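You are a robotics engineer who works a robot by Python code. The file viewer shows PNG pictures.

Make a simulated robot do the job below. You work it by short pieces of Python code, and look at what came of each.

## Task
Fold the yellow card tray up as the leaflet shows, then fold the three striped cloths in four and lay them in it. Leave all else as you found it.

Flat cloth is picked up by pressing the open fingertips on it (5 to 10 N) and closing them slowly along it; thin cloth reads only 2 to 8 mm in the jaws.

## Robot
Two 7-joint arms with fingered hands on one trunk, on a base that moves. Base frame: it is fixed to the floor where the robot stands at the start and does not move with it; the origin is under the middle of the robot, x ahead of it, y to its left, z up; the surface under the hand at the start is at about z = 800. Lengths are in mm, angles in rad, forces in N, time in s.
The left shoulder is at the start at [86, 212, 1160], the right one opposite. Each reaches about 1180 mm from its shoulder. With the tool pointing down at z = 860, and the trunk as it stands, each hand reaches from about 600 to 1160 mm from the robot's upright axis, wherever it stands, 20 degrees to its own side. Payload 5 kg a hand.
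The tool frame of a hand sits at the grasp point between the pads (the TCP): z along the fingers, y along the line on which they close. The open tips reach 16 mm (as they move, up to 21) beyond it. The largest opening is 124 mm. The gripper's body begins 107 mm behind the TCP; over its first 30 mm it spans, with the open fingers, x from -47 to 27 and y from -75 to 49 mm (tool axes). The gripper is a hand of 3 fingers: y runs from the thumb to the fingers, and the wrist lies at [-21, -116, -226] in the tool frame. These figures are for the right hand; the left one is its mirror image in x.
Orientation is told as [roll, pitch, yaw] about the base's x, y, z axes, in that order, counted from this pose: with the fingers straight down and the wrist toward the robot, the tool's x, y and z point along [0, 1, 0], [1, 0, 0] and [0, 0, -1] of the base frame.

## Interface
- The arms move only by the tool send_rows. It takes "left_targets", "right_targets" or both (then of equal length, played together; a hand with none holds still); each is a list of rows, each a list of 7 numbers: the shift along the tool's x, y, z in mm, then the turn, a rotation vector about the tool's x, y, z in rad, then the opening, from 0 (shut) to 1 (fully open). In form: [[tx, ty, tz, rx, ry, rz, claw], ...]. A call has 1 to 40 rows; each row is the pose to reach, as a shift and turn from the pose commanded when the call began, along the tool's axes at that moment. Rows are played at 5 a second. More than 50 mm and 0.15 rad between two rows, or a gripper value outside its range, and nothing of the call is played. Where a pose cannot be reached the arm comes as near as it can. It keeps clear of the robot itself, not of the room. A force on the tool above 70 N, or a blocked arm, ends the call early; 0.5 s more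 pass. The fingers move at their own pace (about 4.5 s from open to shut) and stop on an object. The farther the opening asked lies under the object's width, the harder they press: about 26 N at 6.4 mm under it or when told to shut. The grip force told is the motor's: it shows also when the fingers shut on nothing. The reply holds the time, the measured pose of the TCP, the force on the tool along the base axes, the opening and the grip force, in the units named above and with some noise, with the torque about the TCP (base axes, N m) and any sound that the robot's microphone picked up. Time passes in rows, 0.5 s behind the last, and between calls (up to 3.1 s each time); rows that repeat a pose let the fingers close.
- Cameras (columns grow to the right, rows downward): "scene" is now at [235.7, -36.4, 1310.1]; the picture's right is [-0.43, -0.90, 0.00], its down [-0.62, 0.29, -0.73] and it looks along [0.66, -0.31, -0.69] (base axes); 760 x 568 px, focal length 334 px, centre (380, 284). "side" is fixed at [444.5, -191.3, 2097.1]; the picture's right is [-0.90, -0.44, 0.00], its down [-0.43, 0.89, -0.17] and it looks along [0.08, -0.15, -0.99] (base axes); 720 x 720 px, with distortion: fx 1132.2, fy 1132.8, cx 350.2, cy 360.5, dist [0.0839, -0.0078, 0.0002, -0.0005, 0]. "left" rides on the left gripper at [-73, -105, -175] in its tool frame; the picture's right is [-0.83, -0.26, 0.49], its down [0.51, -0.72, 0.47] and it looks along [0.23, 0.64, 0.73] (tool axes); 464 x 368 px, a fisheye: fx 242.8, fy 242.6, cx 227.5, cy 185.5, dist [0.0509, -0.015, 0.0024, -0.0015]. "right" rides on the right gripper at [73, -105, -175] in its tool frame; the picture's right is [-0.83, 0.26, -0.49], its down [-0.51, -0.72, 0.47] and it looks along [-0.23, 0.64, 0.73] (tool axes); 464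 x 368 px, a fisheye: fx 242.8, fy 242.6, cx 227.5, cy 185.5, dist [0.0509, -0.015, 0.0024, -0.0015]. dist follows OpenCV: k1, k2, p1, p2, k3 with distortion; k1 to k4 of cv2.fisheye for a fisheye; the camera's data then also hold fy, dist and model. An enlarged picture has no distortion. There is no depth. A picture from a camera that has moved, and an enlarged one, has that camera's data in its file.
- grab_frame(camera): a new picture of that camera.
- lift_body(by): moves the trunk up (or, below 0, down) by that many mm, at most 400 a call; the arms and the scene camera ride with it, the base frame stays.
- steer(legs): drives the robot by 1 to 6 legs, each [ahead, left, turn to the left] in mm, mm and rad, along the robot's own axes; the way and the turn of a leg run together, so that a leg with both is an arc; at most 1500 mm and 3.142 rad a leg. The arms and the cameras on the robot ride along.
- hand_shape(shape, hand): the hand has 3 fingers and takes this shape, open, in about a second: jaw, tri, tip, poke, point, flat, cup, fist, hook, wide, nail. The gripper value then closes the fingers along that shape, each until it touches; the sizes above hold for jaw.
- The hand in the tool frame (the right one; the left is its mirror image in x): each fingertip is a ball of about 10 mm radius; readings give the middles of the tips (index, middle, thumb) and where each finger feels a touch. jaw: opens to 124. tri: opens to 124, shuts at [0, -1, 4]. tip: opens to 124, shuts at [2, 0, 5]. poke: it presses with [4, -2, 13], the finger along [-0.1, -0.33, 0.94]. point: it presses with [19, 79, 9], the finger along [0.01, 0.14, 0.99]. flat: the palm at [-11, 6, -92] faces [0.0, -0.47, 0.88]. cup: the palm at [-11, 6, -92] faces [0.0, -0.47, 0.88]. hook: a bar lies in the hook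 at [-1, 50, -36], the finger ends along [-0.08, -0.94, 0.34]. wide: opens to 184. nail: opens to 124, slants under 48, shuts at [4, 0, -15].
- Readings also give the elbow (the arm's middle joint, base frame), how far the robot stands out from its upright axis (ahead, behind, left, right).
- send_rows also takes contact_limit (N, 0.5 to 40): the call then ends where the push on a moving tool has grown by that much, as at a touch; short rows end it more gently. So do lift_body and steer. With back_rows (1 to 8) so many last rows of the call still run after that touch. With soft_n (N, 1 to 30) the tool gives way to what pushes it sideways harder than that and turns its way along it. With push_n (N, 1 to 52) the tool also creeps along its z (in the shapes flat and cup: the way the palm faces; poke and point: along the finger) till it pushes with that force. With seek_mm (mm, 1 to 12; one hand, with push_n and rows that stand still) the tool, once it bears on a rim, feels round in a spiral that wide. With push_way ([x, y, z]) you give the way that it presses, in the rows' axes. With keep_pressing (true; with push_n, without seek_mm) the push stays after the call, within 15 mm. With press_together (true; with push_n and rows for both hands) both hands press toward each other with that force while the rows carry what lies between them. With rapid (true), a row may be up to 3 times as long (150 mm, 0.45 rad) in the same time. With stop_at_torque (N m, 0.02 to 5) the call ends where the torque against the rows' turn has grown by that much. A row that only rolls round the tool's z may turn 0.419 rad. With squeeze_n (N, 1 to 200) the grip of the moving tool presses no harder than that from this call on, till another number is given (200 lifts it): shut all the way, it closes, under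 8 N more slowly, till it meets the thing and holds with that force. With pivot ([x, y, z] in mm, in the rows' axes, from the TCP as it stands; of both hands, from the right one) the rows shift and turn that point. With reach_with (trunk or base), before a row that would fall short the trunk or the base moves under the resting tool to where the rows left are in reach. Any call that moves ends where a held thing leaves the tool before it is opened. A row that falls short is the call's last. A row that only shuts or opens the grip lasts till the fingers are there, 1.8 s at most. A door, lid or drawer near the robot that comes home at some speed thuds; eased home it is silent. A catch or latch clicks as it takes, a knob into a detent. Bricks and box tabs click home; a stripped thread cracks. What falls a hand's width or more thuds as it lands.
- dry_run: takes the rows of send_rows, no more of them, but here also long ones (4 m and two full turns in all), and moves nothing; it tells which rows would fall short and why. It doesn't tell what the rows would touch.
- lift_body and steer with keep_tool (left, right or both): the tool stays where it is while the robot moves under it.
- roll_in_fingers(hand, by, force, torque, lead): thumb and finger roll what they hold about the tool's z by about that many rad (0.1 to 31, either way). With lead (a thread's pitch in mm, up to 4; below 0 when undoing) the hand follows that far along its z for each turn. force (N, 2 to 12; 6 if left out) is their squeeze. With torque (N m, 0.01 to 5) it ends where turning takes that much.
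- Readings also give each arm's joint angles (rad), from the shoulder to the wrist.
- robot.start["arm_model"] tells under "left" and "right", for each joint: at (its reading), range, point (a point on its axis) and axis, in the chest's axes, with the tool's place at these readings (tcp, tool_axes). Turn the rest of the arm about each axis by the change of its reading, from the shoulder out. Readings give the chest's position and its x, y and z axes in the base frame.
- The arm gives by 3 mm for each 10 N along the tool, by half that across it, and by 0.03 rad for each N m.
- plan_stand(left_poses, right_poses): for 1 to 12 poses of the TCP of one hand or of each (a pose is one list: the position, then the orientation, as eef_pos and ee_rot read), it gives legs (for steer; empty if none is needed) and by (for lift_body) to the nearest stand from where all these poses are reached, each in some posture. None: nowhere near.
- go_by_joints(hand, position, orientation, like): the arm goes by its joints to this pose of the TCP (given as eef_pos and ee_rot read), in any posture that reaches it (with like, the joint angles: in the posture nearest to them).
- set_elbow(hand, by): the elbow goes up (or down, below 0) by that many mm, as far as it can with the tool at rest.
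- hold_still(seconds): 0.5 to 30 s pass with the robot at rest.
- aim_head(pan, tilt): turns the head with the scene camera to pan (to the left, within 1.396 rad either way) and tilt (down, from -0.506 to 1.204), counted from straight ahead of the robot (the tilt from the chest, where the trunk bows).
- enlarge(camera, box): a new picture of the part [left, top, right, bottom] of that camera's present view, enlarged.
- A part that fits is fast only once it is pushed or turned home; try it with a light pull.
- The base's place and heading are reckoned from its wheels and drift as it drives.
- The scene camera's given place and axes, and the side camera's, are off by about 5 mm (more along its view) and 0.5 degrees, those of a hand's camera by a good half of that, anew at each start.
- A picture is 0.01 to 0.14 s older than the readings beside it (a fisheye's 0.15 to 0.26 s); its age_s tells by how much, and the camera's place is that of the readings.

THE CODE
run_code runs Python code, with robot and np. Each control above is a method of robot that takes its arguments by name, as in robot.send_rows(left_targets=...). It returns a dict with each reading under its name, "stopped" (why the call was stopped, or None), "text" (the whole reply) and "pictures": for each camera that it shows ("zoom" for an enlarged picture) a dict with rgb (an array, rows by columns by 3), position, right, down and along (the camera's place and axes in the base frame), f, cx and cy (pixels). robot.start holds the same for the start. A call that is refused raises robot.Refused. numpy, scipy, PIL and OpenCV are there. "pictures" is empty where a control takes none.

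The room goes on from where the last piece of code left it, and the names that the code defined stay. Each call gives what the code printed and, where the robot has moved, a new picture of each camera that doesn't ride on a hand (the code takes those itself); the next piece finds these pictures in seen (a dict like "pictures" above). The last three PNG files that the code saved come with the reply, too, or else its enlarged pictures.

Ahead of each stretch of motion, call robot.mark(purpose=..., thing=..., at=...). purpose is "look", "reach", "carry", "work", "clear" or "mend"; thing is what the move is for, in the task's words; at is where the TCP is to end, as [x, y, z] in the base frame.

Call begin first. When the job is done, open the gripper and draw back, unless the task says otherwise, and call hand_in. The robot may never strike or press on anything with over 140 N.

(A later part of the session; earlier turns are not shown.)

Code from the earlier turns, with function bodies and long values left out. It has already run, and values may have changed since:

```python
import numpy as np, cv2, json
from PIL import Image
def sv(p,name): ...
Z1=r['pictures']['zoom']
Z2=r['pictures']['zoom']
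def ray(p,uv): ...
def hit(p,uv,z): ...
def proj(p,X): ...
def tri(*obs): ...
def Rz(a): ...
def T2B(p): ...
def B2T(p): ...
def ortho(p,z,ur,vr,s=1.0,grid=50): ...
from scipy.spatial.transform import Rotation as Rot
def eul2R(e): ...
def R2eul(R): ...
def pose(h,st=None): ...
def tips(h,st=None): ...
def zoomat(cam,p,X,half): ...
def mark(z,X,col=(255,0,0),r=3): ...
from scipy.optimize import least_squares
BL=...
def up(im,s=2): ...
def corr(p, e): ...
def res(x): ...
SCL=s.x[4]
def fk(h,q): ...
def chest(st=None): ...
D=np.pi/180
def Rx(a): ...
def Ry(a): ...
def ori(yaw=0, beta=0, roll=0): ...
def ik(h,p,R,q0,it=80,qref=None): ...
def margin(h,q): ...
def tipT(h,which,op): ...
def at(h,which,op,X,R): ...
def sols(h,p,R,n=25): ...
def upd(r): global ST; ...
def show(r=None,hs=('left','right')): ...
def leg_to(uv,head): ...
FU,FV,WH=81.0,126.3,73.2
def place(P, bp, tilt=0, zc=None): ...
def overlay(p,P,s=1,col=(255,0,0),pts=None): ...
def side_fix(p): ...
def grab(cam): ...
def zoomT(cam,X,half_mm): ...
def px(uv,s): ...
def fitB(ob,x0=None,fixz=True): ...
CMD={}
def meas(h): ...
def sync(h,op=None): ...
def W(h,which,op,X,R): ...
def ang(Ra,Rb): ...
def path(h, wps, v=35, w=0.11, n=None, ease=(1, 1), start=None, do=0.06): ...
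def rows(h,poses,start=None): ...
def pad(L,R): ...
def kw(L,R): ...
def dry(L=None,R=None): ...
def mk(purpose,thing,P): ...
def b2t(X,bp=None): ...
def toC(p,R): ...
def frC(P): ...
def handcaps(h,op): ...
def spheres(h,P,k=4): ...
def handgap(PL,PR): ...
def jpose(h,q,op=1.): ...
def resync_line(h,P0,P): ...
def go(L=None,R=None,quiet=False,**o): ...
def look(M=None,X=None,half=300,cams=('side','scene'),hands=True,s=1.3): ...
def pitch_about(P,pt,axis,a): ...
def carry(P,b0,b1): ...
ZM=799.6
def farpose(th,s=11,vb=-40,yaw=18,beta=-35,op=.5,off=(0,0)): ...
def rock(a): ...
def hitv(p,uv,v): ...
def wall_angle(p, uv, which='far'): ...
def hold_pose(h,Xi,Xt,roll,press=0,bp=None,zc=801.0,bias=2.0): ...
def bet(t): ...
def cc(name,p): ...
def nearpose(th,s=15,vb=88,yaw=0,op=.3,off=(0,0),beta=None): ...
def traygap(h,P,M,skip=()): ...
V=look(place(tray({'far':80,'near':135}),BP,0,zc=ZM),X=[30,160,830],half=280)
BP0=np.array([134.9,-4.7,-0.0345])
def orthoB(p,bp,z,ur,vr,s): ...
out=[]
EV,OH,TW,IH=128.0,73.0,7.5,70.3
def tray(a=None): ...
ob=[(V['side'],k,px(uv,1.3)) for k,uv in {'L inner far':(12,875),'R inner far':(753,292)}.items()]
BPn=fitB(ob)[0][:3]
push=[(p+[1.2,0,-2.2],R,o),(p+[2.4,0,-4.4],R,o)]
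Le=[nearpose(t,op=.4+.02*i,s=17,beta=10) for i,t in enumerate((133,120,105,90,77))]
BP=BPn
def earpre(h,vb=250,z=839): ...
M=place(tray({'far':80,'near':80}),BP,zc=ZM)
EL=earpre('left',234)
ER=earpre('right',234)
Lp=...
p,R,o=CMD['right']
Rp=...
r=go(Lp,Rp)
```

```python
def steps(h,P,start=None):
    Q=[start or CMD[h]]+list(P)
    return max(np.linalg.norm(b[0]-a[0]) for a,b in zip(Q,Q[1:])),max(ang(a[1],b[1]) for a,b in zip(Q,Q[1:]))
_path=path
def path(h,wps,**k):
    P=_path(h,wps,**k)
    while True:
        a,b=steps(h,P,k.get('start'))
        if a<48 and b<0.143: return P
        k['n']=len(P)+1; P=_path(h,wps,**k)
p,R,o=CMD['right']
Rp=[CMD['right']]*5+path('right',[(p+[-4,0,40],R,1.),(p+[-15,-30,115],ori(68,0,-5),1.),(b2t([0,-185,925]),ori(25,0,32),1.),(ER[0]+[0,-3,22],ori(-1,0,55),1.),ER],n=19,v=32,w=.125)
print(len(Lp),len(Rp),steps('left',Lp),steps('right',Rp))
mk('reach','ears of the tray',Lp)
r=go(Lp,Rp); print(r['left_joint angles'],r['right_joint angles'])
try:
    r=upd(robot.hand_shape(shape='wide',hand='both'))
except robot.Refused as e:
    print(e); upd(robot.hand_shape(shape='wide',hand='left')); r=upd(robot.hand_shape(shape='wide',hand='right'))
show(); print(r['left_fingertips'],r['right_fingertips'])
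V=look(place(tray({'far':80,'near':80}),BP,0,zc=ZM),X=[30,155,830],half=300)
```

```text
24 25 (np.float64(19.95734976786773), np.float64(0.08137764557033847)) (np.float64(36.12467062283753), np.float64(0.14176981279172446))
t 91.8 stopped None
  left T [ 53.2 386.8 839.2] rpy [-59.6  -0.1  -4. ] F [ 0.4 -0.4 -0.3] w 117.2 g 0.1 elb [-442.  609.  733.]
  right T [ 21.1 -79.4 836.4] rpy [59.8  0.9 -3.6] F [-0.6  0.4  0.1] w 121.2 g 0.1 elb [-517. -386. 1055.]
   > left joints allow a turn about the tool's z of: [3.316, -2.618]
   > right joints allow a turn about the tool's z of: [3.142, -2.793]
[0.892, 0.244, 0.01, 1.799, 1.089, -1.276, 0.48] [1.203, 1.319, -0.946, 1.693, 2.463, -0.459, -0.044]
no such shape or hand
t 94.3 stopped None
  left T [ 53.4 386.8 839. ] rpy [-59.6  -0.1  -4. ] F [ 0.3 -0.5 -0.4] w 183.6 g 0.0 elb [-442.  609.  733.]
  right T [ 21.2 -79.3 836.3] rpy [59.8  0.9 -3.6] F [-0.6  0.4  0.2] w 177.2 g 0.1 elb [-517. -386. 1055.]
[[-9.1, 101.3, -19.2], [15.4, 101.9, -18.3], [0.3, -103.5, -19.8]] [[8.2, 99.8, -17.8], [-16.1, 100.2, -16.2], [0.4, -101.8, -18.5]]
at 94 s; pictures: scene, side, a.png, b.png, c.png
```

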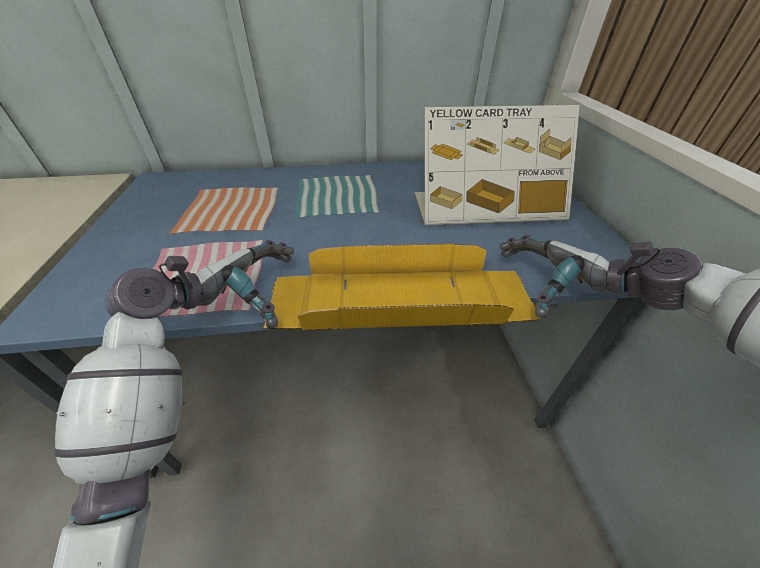

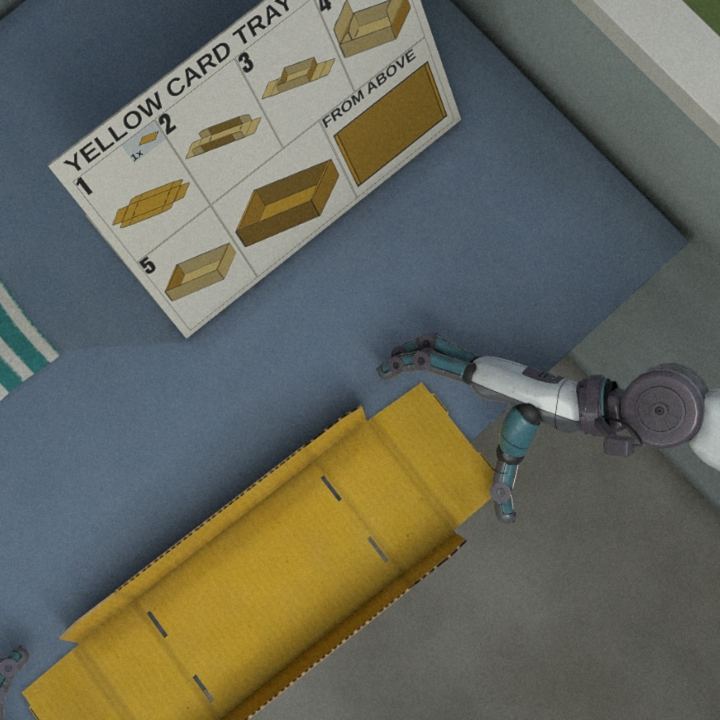

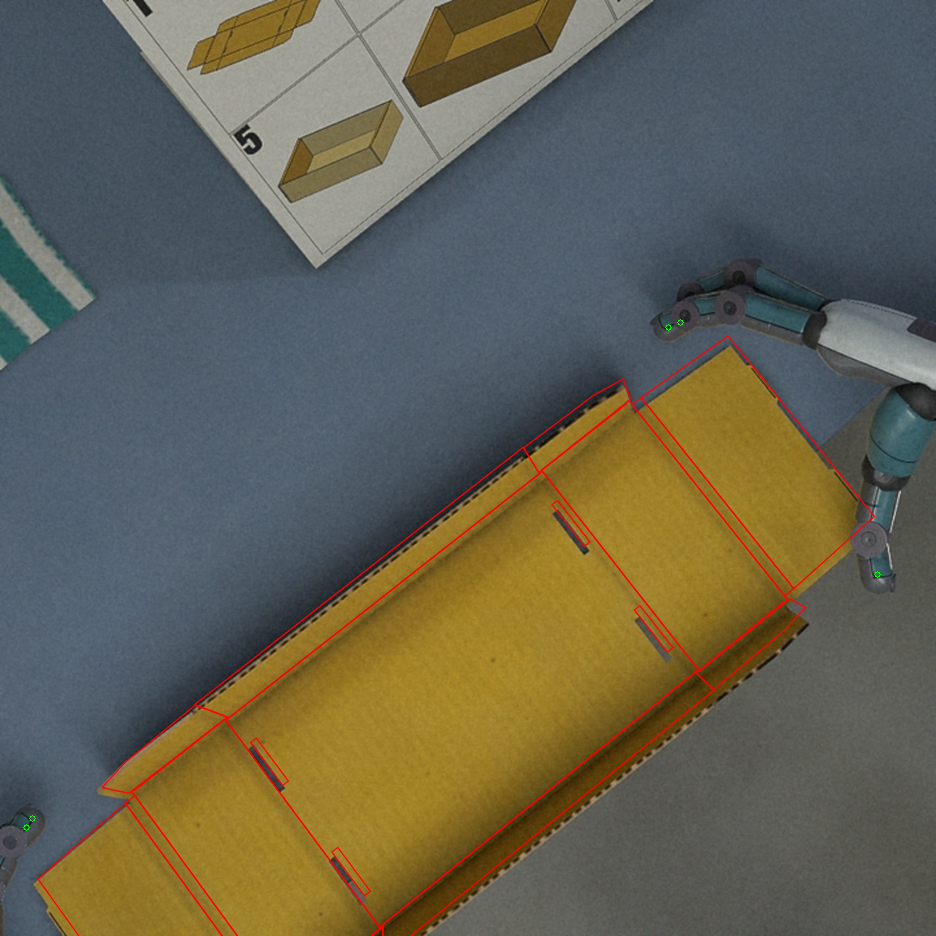

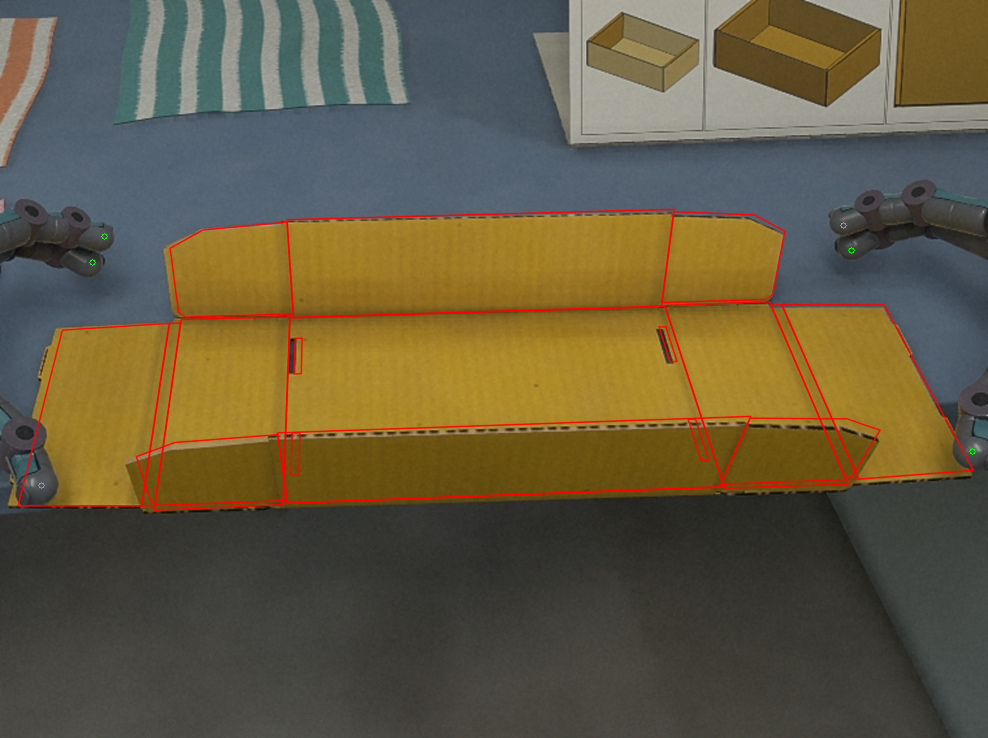

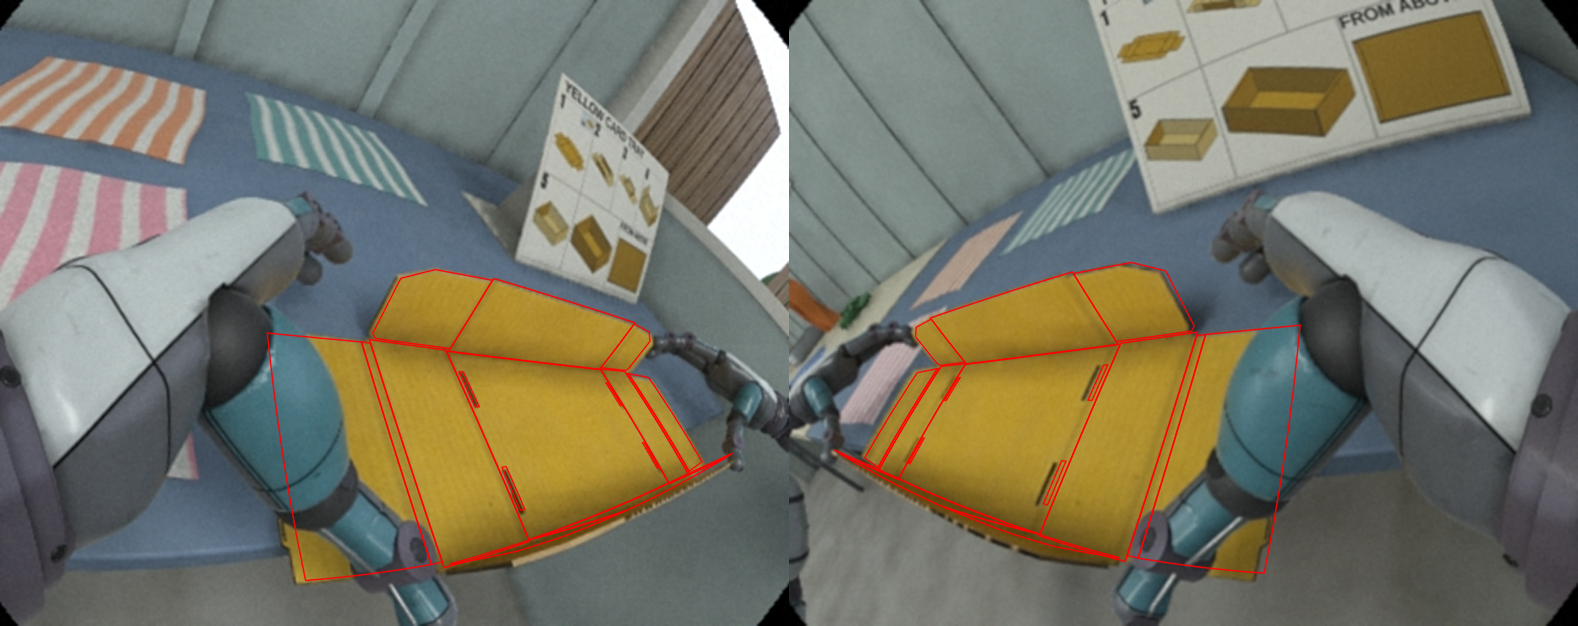

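```python
for su,a in((1,'far'),(-1,'near')):
    for s_,b in((1,'L'),(-1,'R')): BL[b+' slot '+a]=(su*43/SCL,s_*121.7/SCL)
ob=[(V['side'],k,px(uv,1.3)) for k,uv in {'R slot far':(571,532),'R slot near':(653,639),'L slot far':(266,768),'L slot near':(349,880),'L inner far':(34,884),'R inner far':(730,346)}.items()]
x,e=fitB(ob); BP=x[:3]; print(BP*[1,1,1/D],e,wall_angle(V['side'],px((360,583),1.3)),wall_angle(V['side'],px((600,794),1.3),'near'))
sync('left',1.);sync('right',1.)
BP2=np.array([37,157,0.])
def earpose(h,y,vt,bp,du=0,z=838):
    s=1 if h=='left' else -1; R=ori(bp[2]/D,0,-60*s); zt=np.interp(y,[10,41,60,72,87,102],[4,4.5,4.2,2,-6,-19.5])
    return (b2t([du,s*vt,z],bp)-R@[0,0,zt],R,float(np.clip((y-10)/92,0,1)))
seq=[(102,236,0),(102,214,0),(102,197,0)]
ys=np.linspace(102,38,22)[1:]
for i,y in enumerate(ys):
    yl=min(102,y+5); f=(i+1)/len(ys)
    seq.append((y,float(np.interp(yl,[38,43,50,65,85,102],[160,166,175,185,189,191])),f))
seq+=[(38,v,1) for v in(153,142,129,116,104,95,89,86)]
def earrows(h):
    P=[]
    for i,(y,vt,f) in enumerate(seq):
        yl=min(102,y+5) if y>38 else 38
        p,R,_=earpose(h,yl,vt,BP+(BP2-BP)*min(1,f*1.1),du=-2.5*f); P.append((p,R,float((y-10)/92)))
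    return P
Lp,Rp=earrows('left'),earrows('right'); print(len(Lp),steps('left',Lp)); dry(Lp,Rp)
mk('work','ears of the tray',Lp)
r=go(Lp,Rp); print(r['left_fingertips'],r['right_fingertips']); BP=BP2.copy()
V=look(place(tray({'far':72,'near':72,'farL':135,'farR':135,'nearL':135,'nearR':135}),BP,0,zc=ZM),X=[30,155,830],half=240)
```

```text
[ 34.2 158.3  -4.3] 0.41000867347678815 80.25 79.0
32 (np.float64(21.999999999999986), np.float64(0.009620452718029181))
dry: every row is in reach
left fingertips at the last pose, as now bent (base frame): [[636.0, -85.0, 858.0], [642.0, -75.0, 836.0], [451.0, 0.0, 852.0]]
right fingertips at the last pose, as now bent (base frame): [[556.0, -273.0, 857.0], [552.0, -284.0, 836.0], [367.0, -197.0, 850.0]]
t 99.8 stopped stopped in row 26 (right hand): the held thing left the tool; the commanded pose is now the measured one
  left T [ 34.7 313.7 841.4] rpy [-60.    0.5  -0.1] F [ 0.1 -0.5 -0.4] w 56.5 g 0.1 elb [-460.  590.  720.]
  right T [ 35.5  -0.3 840.4] rpy [59.9  0.1 -0.2] F [-0.7  0.1 -0.2] w 93.1 g 0.1 elb [-479. -371. 1037.]
   > left joints allow a turn about the tool's z of: [3.491, -2.269]
   > right joints allow a turn about the tool's z of: [3.142, -2.967]
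   > stopped in row 26 (right hand): the held thing left the tool; the commanded pose is now the measured one
[[-9.6, 36.8, 5.0], [14.7, 36.8, 5.2], [-0.1, -38.9, 4.3]] [[7.2, 55.1, 6.4], [-15.9, 46.4, 4.7], [-0.3, -52.5, 4.8]]
at 101 s; pictures: scene, side, a.png, b.png, c.png
```

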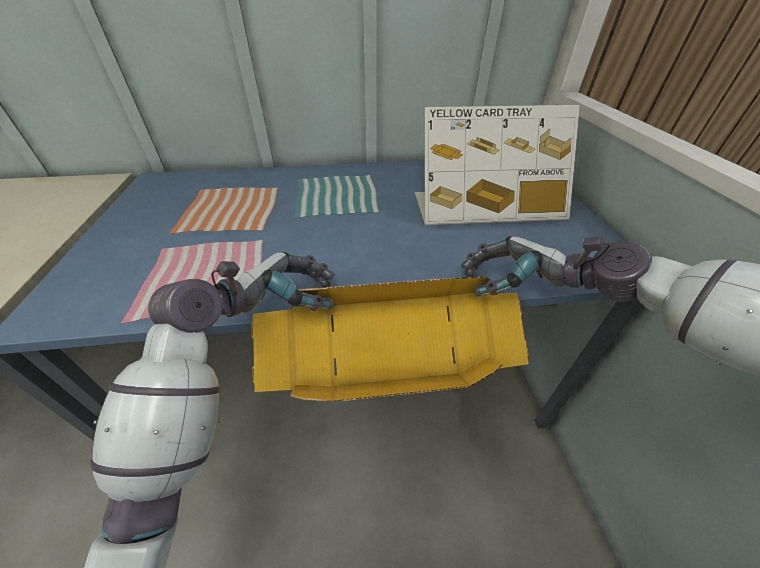

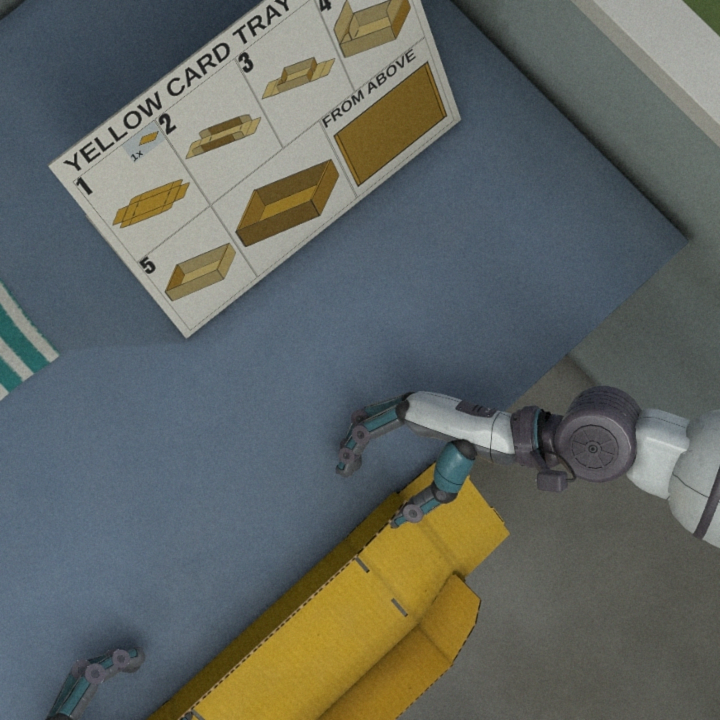

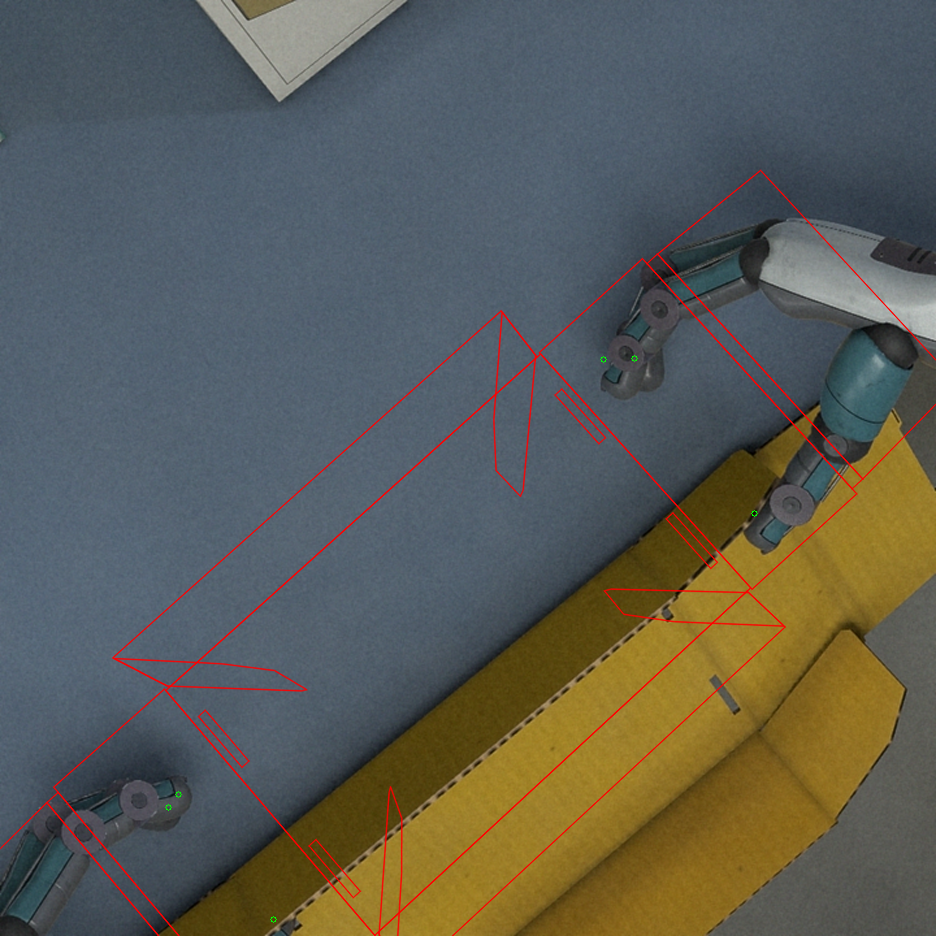

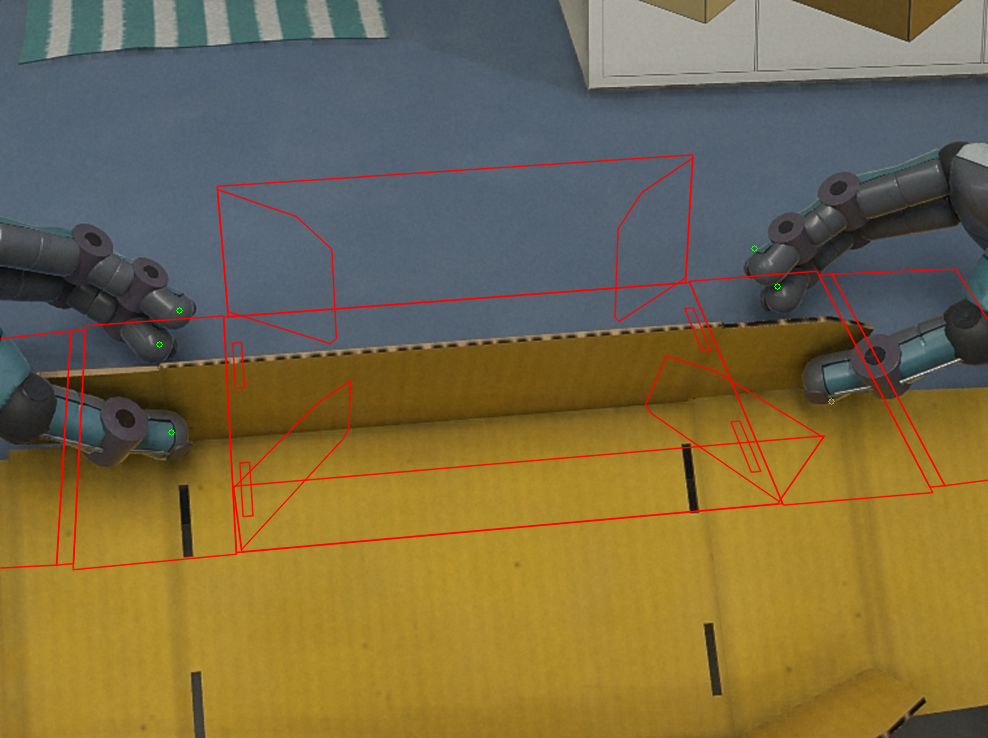

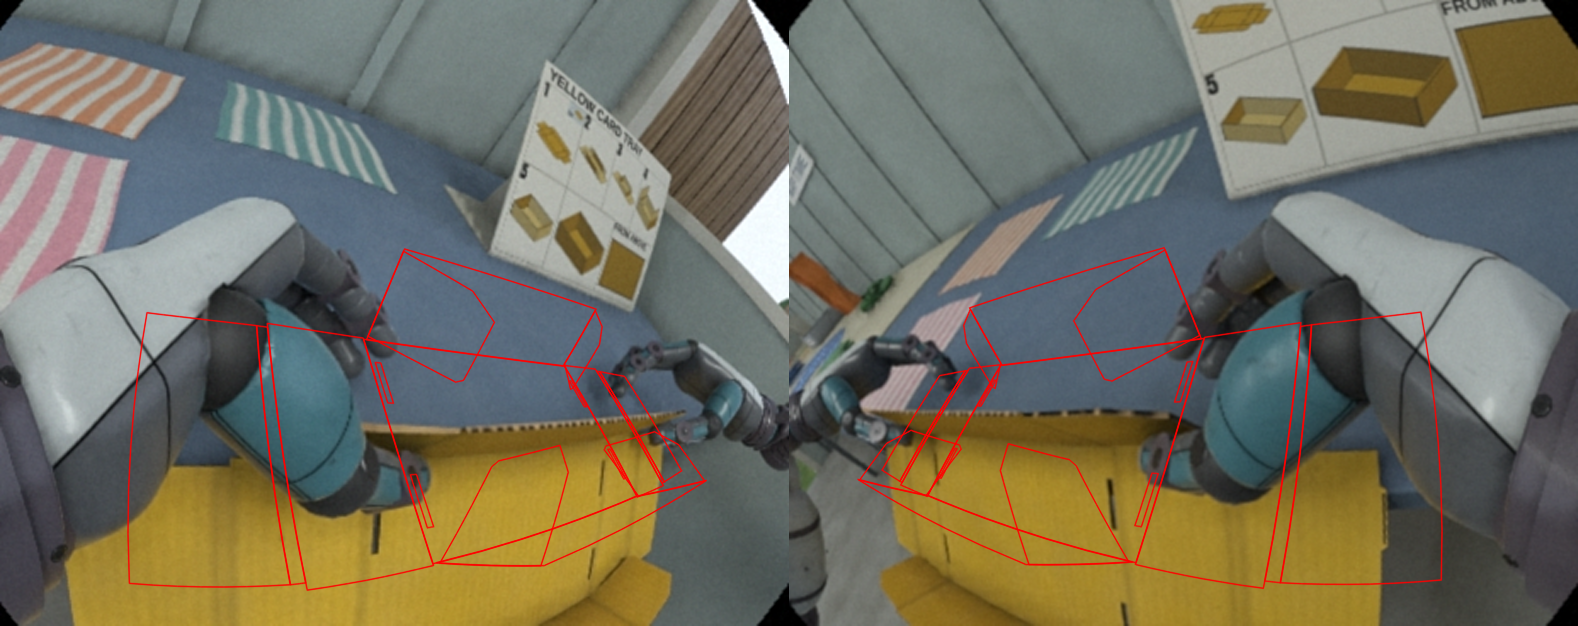

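```python
A=zoomT('scene',[-40,160,790],330); B=zoomT('side',[-40,120,800],280)
Image.fromarray(up(A['rgb'],1.6)).save('a.png'); Image.fromarray(up(B['rgb'],1.4)).save('b.png')
a=zoomT('left',[0,310,830],110); b=zoomT('right',[0,0,830],110)
Image.fromarray(up(np.hstack([a['rgb'],b['rgb']]),1.6)).save('c.png')
```

```text
at 101 s; pictures: a.png, b.png, c.png
```

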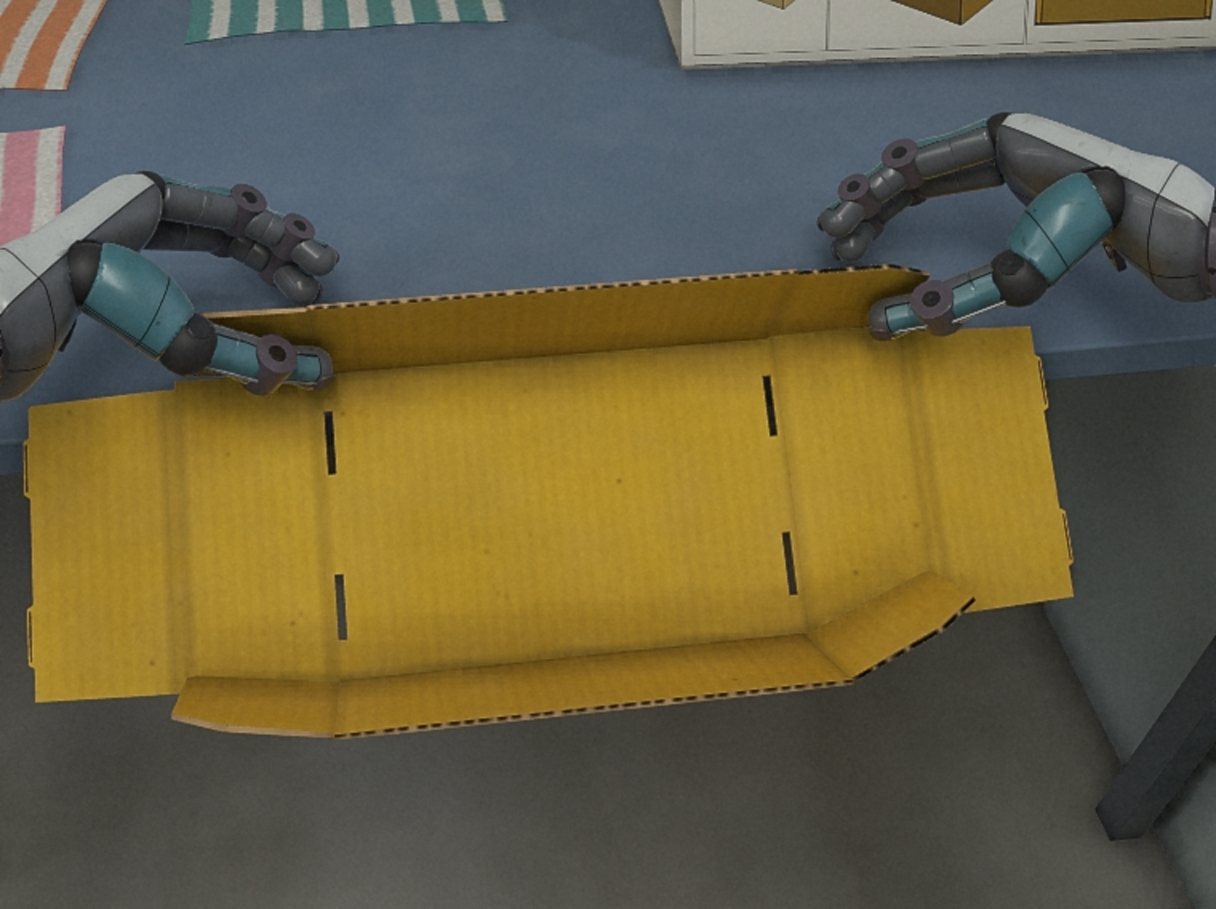

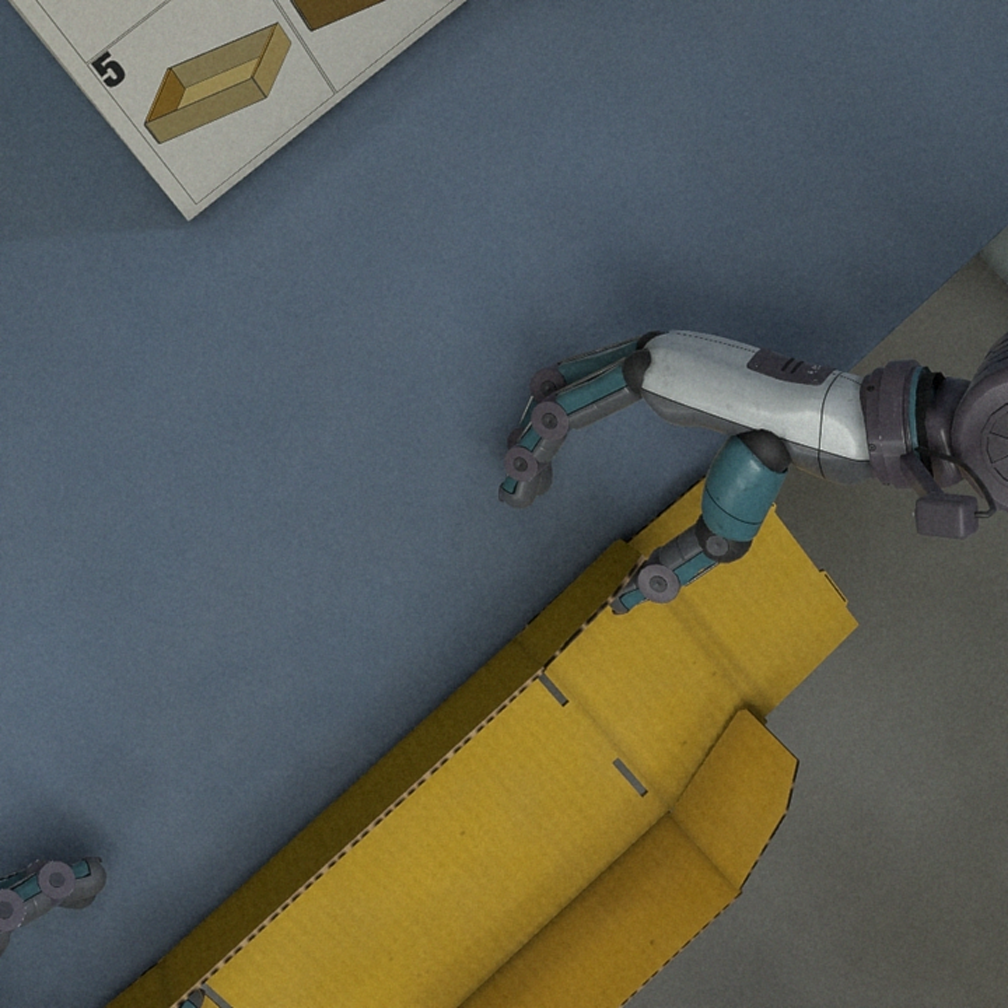

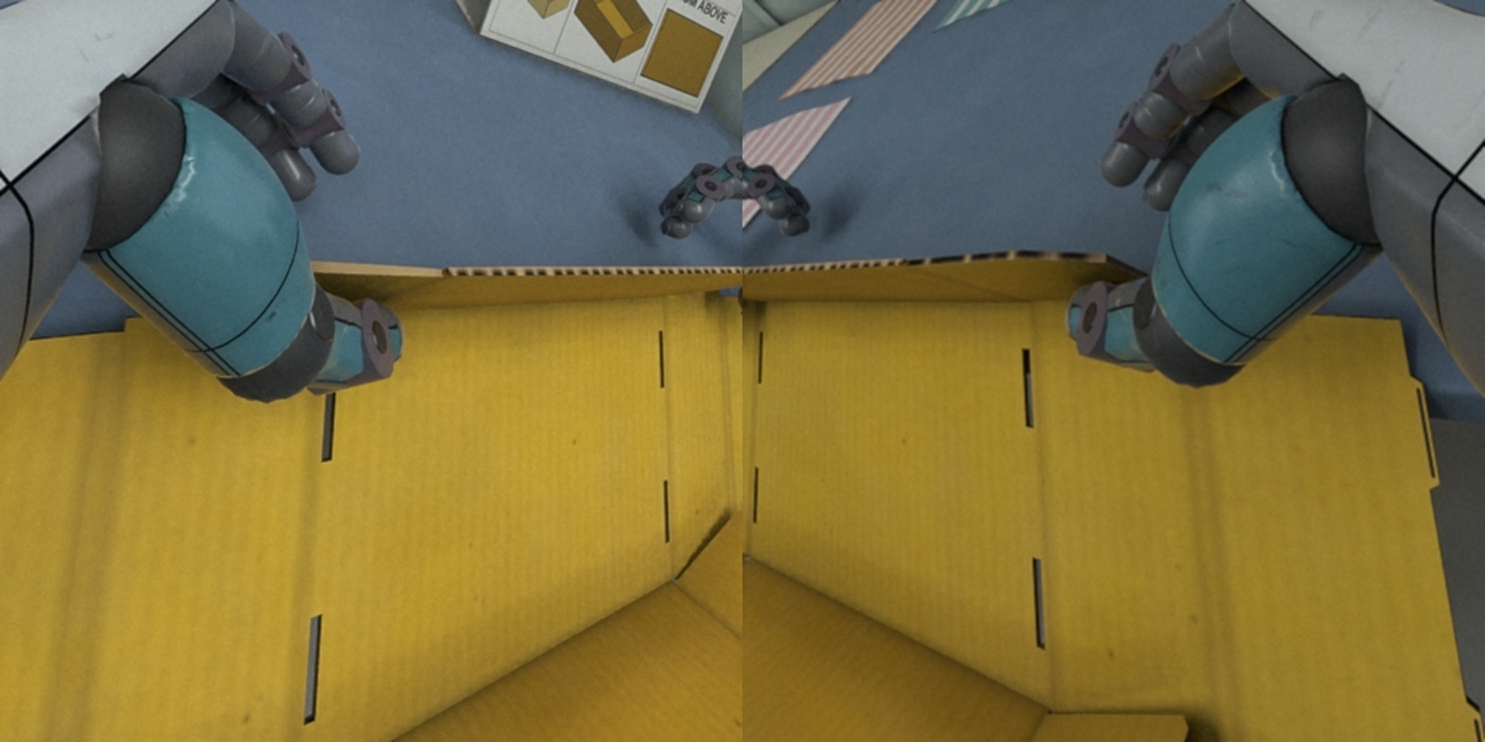

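```python
def fit6(ob,x0):
    def f(x):
        Q=Rot.from_euler('yxz',x[3:6]).as_matrix(); r=[]
        for p,k,uv in ob:
            X=Q@np.array([*BL[k],0])*SCL+x[:3]; r+=list((proj(p,T2B(X))[0]-uv)*np.linalg.norm(T2B(X)-p['position'])/p['f'])
        return np.array(r)
    s=least_squares(f,x0); return s.x,np.sqrt(np.mean(s.fun**2))
ob=[(A,k,px(uv,1.6)) for k,uv in {'L slot far':(330,442),'L slot near':(341,607),'R slot far':(770,405),'R slot near':(790,563),'L inner far':(29,408),'L inner near':(36,702),'R inner far':(1030,327),'R inner near':(1074,596)}.items()]
ob+=[(B,k,px(uv,1.4)) for k,uv in {'R slot far':(553,690),'R slot near':(630,777),'R inner near':(858,624)}.items()]
ob+=[(a,k,px(uv,1.6)) for k,uv in {'L slot near':(313,669),'R slot far':(661,358),'R slot near':(666,511)}.items()]
ob+=[(b,k,px((uv[0]-742.4,uv[1]),1.6)) for k,uv in {'R slot far':(1027,388),'R slot near':(1038,603),'R inner far':(1401,321)}.items()]
X6,e=fit6(ob,np.array([-40,180,780,-.6,0,0])); print(X6[:3],X6[3:]/D,e)
Q6=Rot.from_euler('yxz',X6[3:6]).as_matrix()
def place6(P,X6):
    Q=Rot.from_euler('yxz',X6[3:6]).as_matrix(); return {k:(X-[0,0,1.5])@Q.T+X6[:3] for k,X in P.items()}
M=place6(tray({'far':81,'near':79,'nearR':30,'nearL':15}),X6)
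print('far wall',M['far'],'\n floor',M['floor'])
for h in('left','right'):
    p,R=meas(h); t=p+R@np.array([0,-39,4.3]); print(h,'thumb',t,'in blank',(t-X6[:3])@Q6)
Image.fromarray(overlay(A,M,1.6)).save('a.png'); Image.fromarray(overlay(B,M,1.4)).save('b.png')
```

```text
[-50.  186.1 767. ] [-36.3   0.2   0.4] 2.284152293792164
far wall [[ 15.3 311.9 814.2]
 [-18.3 311.4 879.3]
 [-16.5  60.4 878.4]
 [ 17.1  60.9 813.3]] 
 floor [[  15.3  314.4  814.2]
 [-115.2  313.8  718.3]
 [-113.4   57.8  717.4]
 [  17.1   58.4  813.3]]
left thumb [ -4.3 310.1 839.6] in blank [ 80.2 123.9  30.6]
right thumb [ -3.5   3.6 838.3] in blank [  79.1 -182.5   31.2]
at 101 s; pictures: a.png, b.png
```

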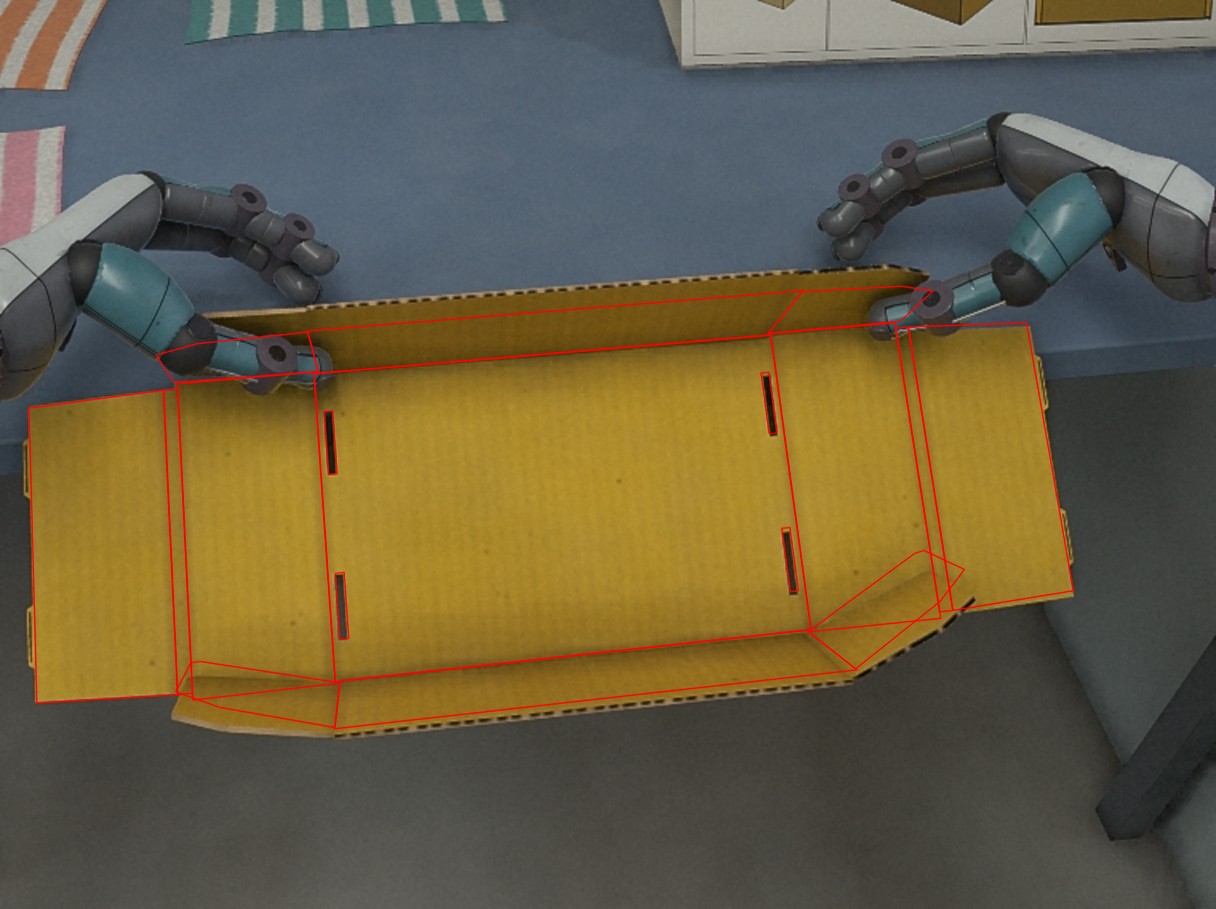

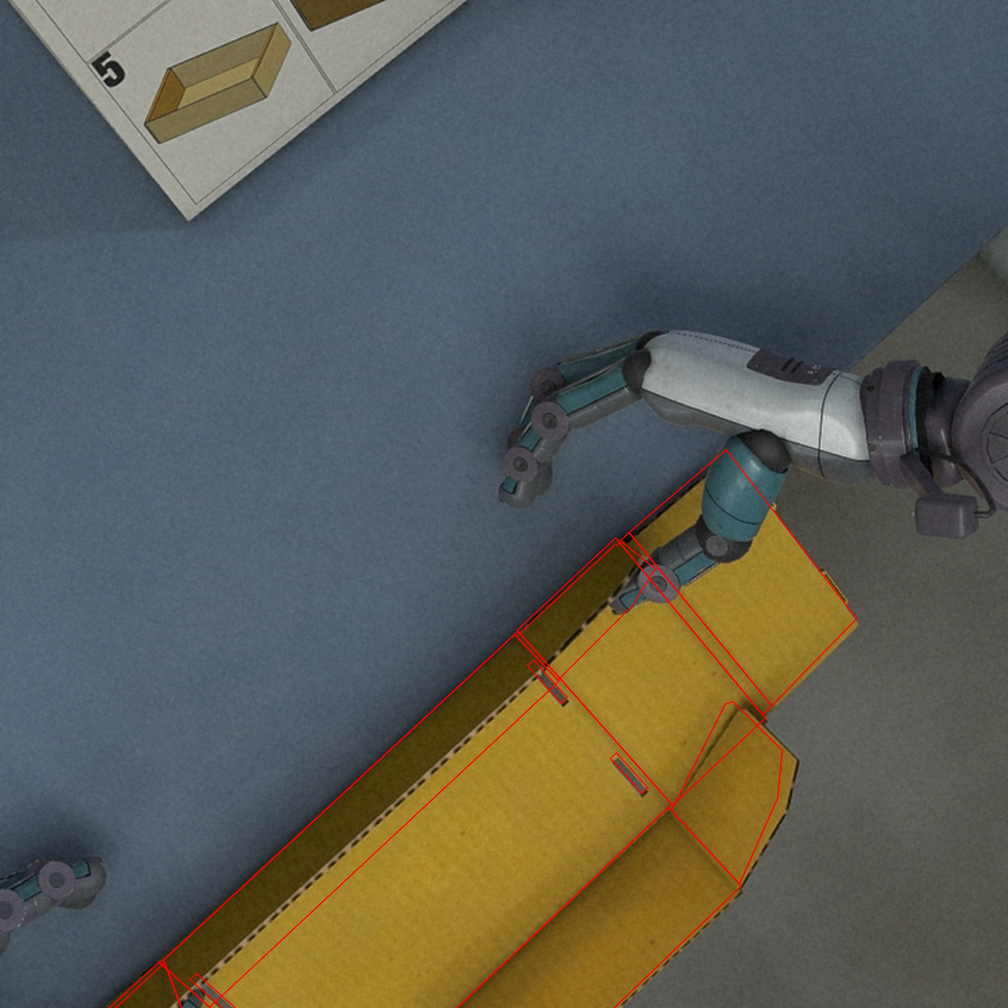

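```python
WIDE={'left':True,'right':True}
def rows(h,poses,start=None):
    p0,R0_,_=start or CMD[h]; k=124/184 if WIDE[h] else 1
    return [[float(a) for a in np.r_[R0_.T@(p-p0),Rot.from_matrix(R0_.T@R).as_rotvec(),min(1,op*k)]] for p,R,op in poses]
op=28/92*184/124
sync('left',op); sync('right',op)
def drag(h):
    p,R,o=CMD[h]; s=-1 if h=='left' else 1
    return path(h,[(p+[25,s*9,-1],R,o),(p+[65,s*16,-7],R,o),(p+[123,s*16,-10],R,o)],n=14)
Lp,Rp=drag('left'),drag('right'); dry(Lp,Rp)
mk('mend','yellow card tray',Lp)
r=go(Lp,Rp); BP=np.array([43,186,0.])
V=look(place(tray({'far':80,'near':79,'nearR':30,'nearL':12}),BP,0,zc=ZM),X=[30,180,820],half=300)
```

```text
dry: every row is in reach
left fingertips at the last pose, as now bent (base frame): [[703.0, -81.0, 836.0], [707.0, -70.0, 816.0], [635.0, -45.0, 830.0]]
right fingertips at the last pose, as now bent (base frame): [[599.0, -324.0, 835.0], [594.0, -336.0, 815.0], [527.0, -300.0, 829.0]]
t 104.8 stopped None
  left T [157.3 297.7 831.4] rpy [-60.    0.5  -0.2] F [ 0.2 -0.5 -0.3] w 56.5 g 0.0 elb [-362.  593.  771.]
  right T [157.7  15.9 830.7] rpy [59.9  0.1 -0.2] F [-1.   0.8 -0.1] w 55.1 g 0.0 elb [-380. -309.  994.]
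   > left joints allow a turn about the tool's z of: [2.269, -2.967]
   > right joints allow a turn about the tool's z of: [2.618, -1.571]
at 105 s; pictures: scene, side, a.png, b.png, c.png
```

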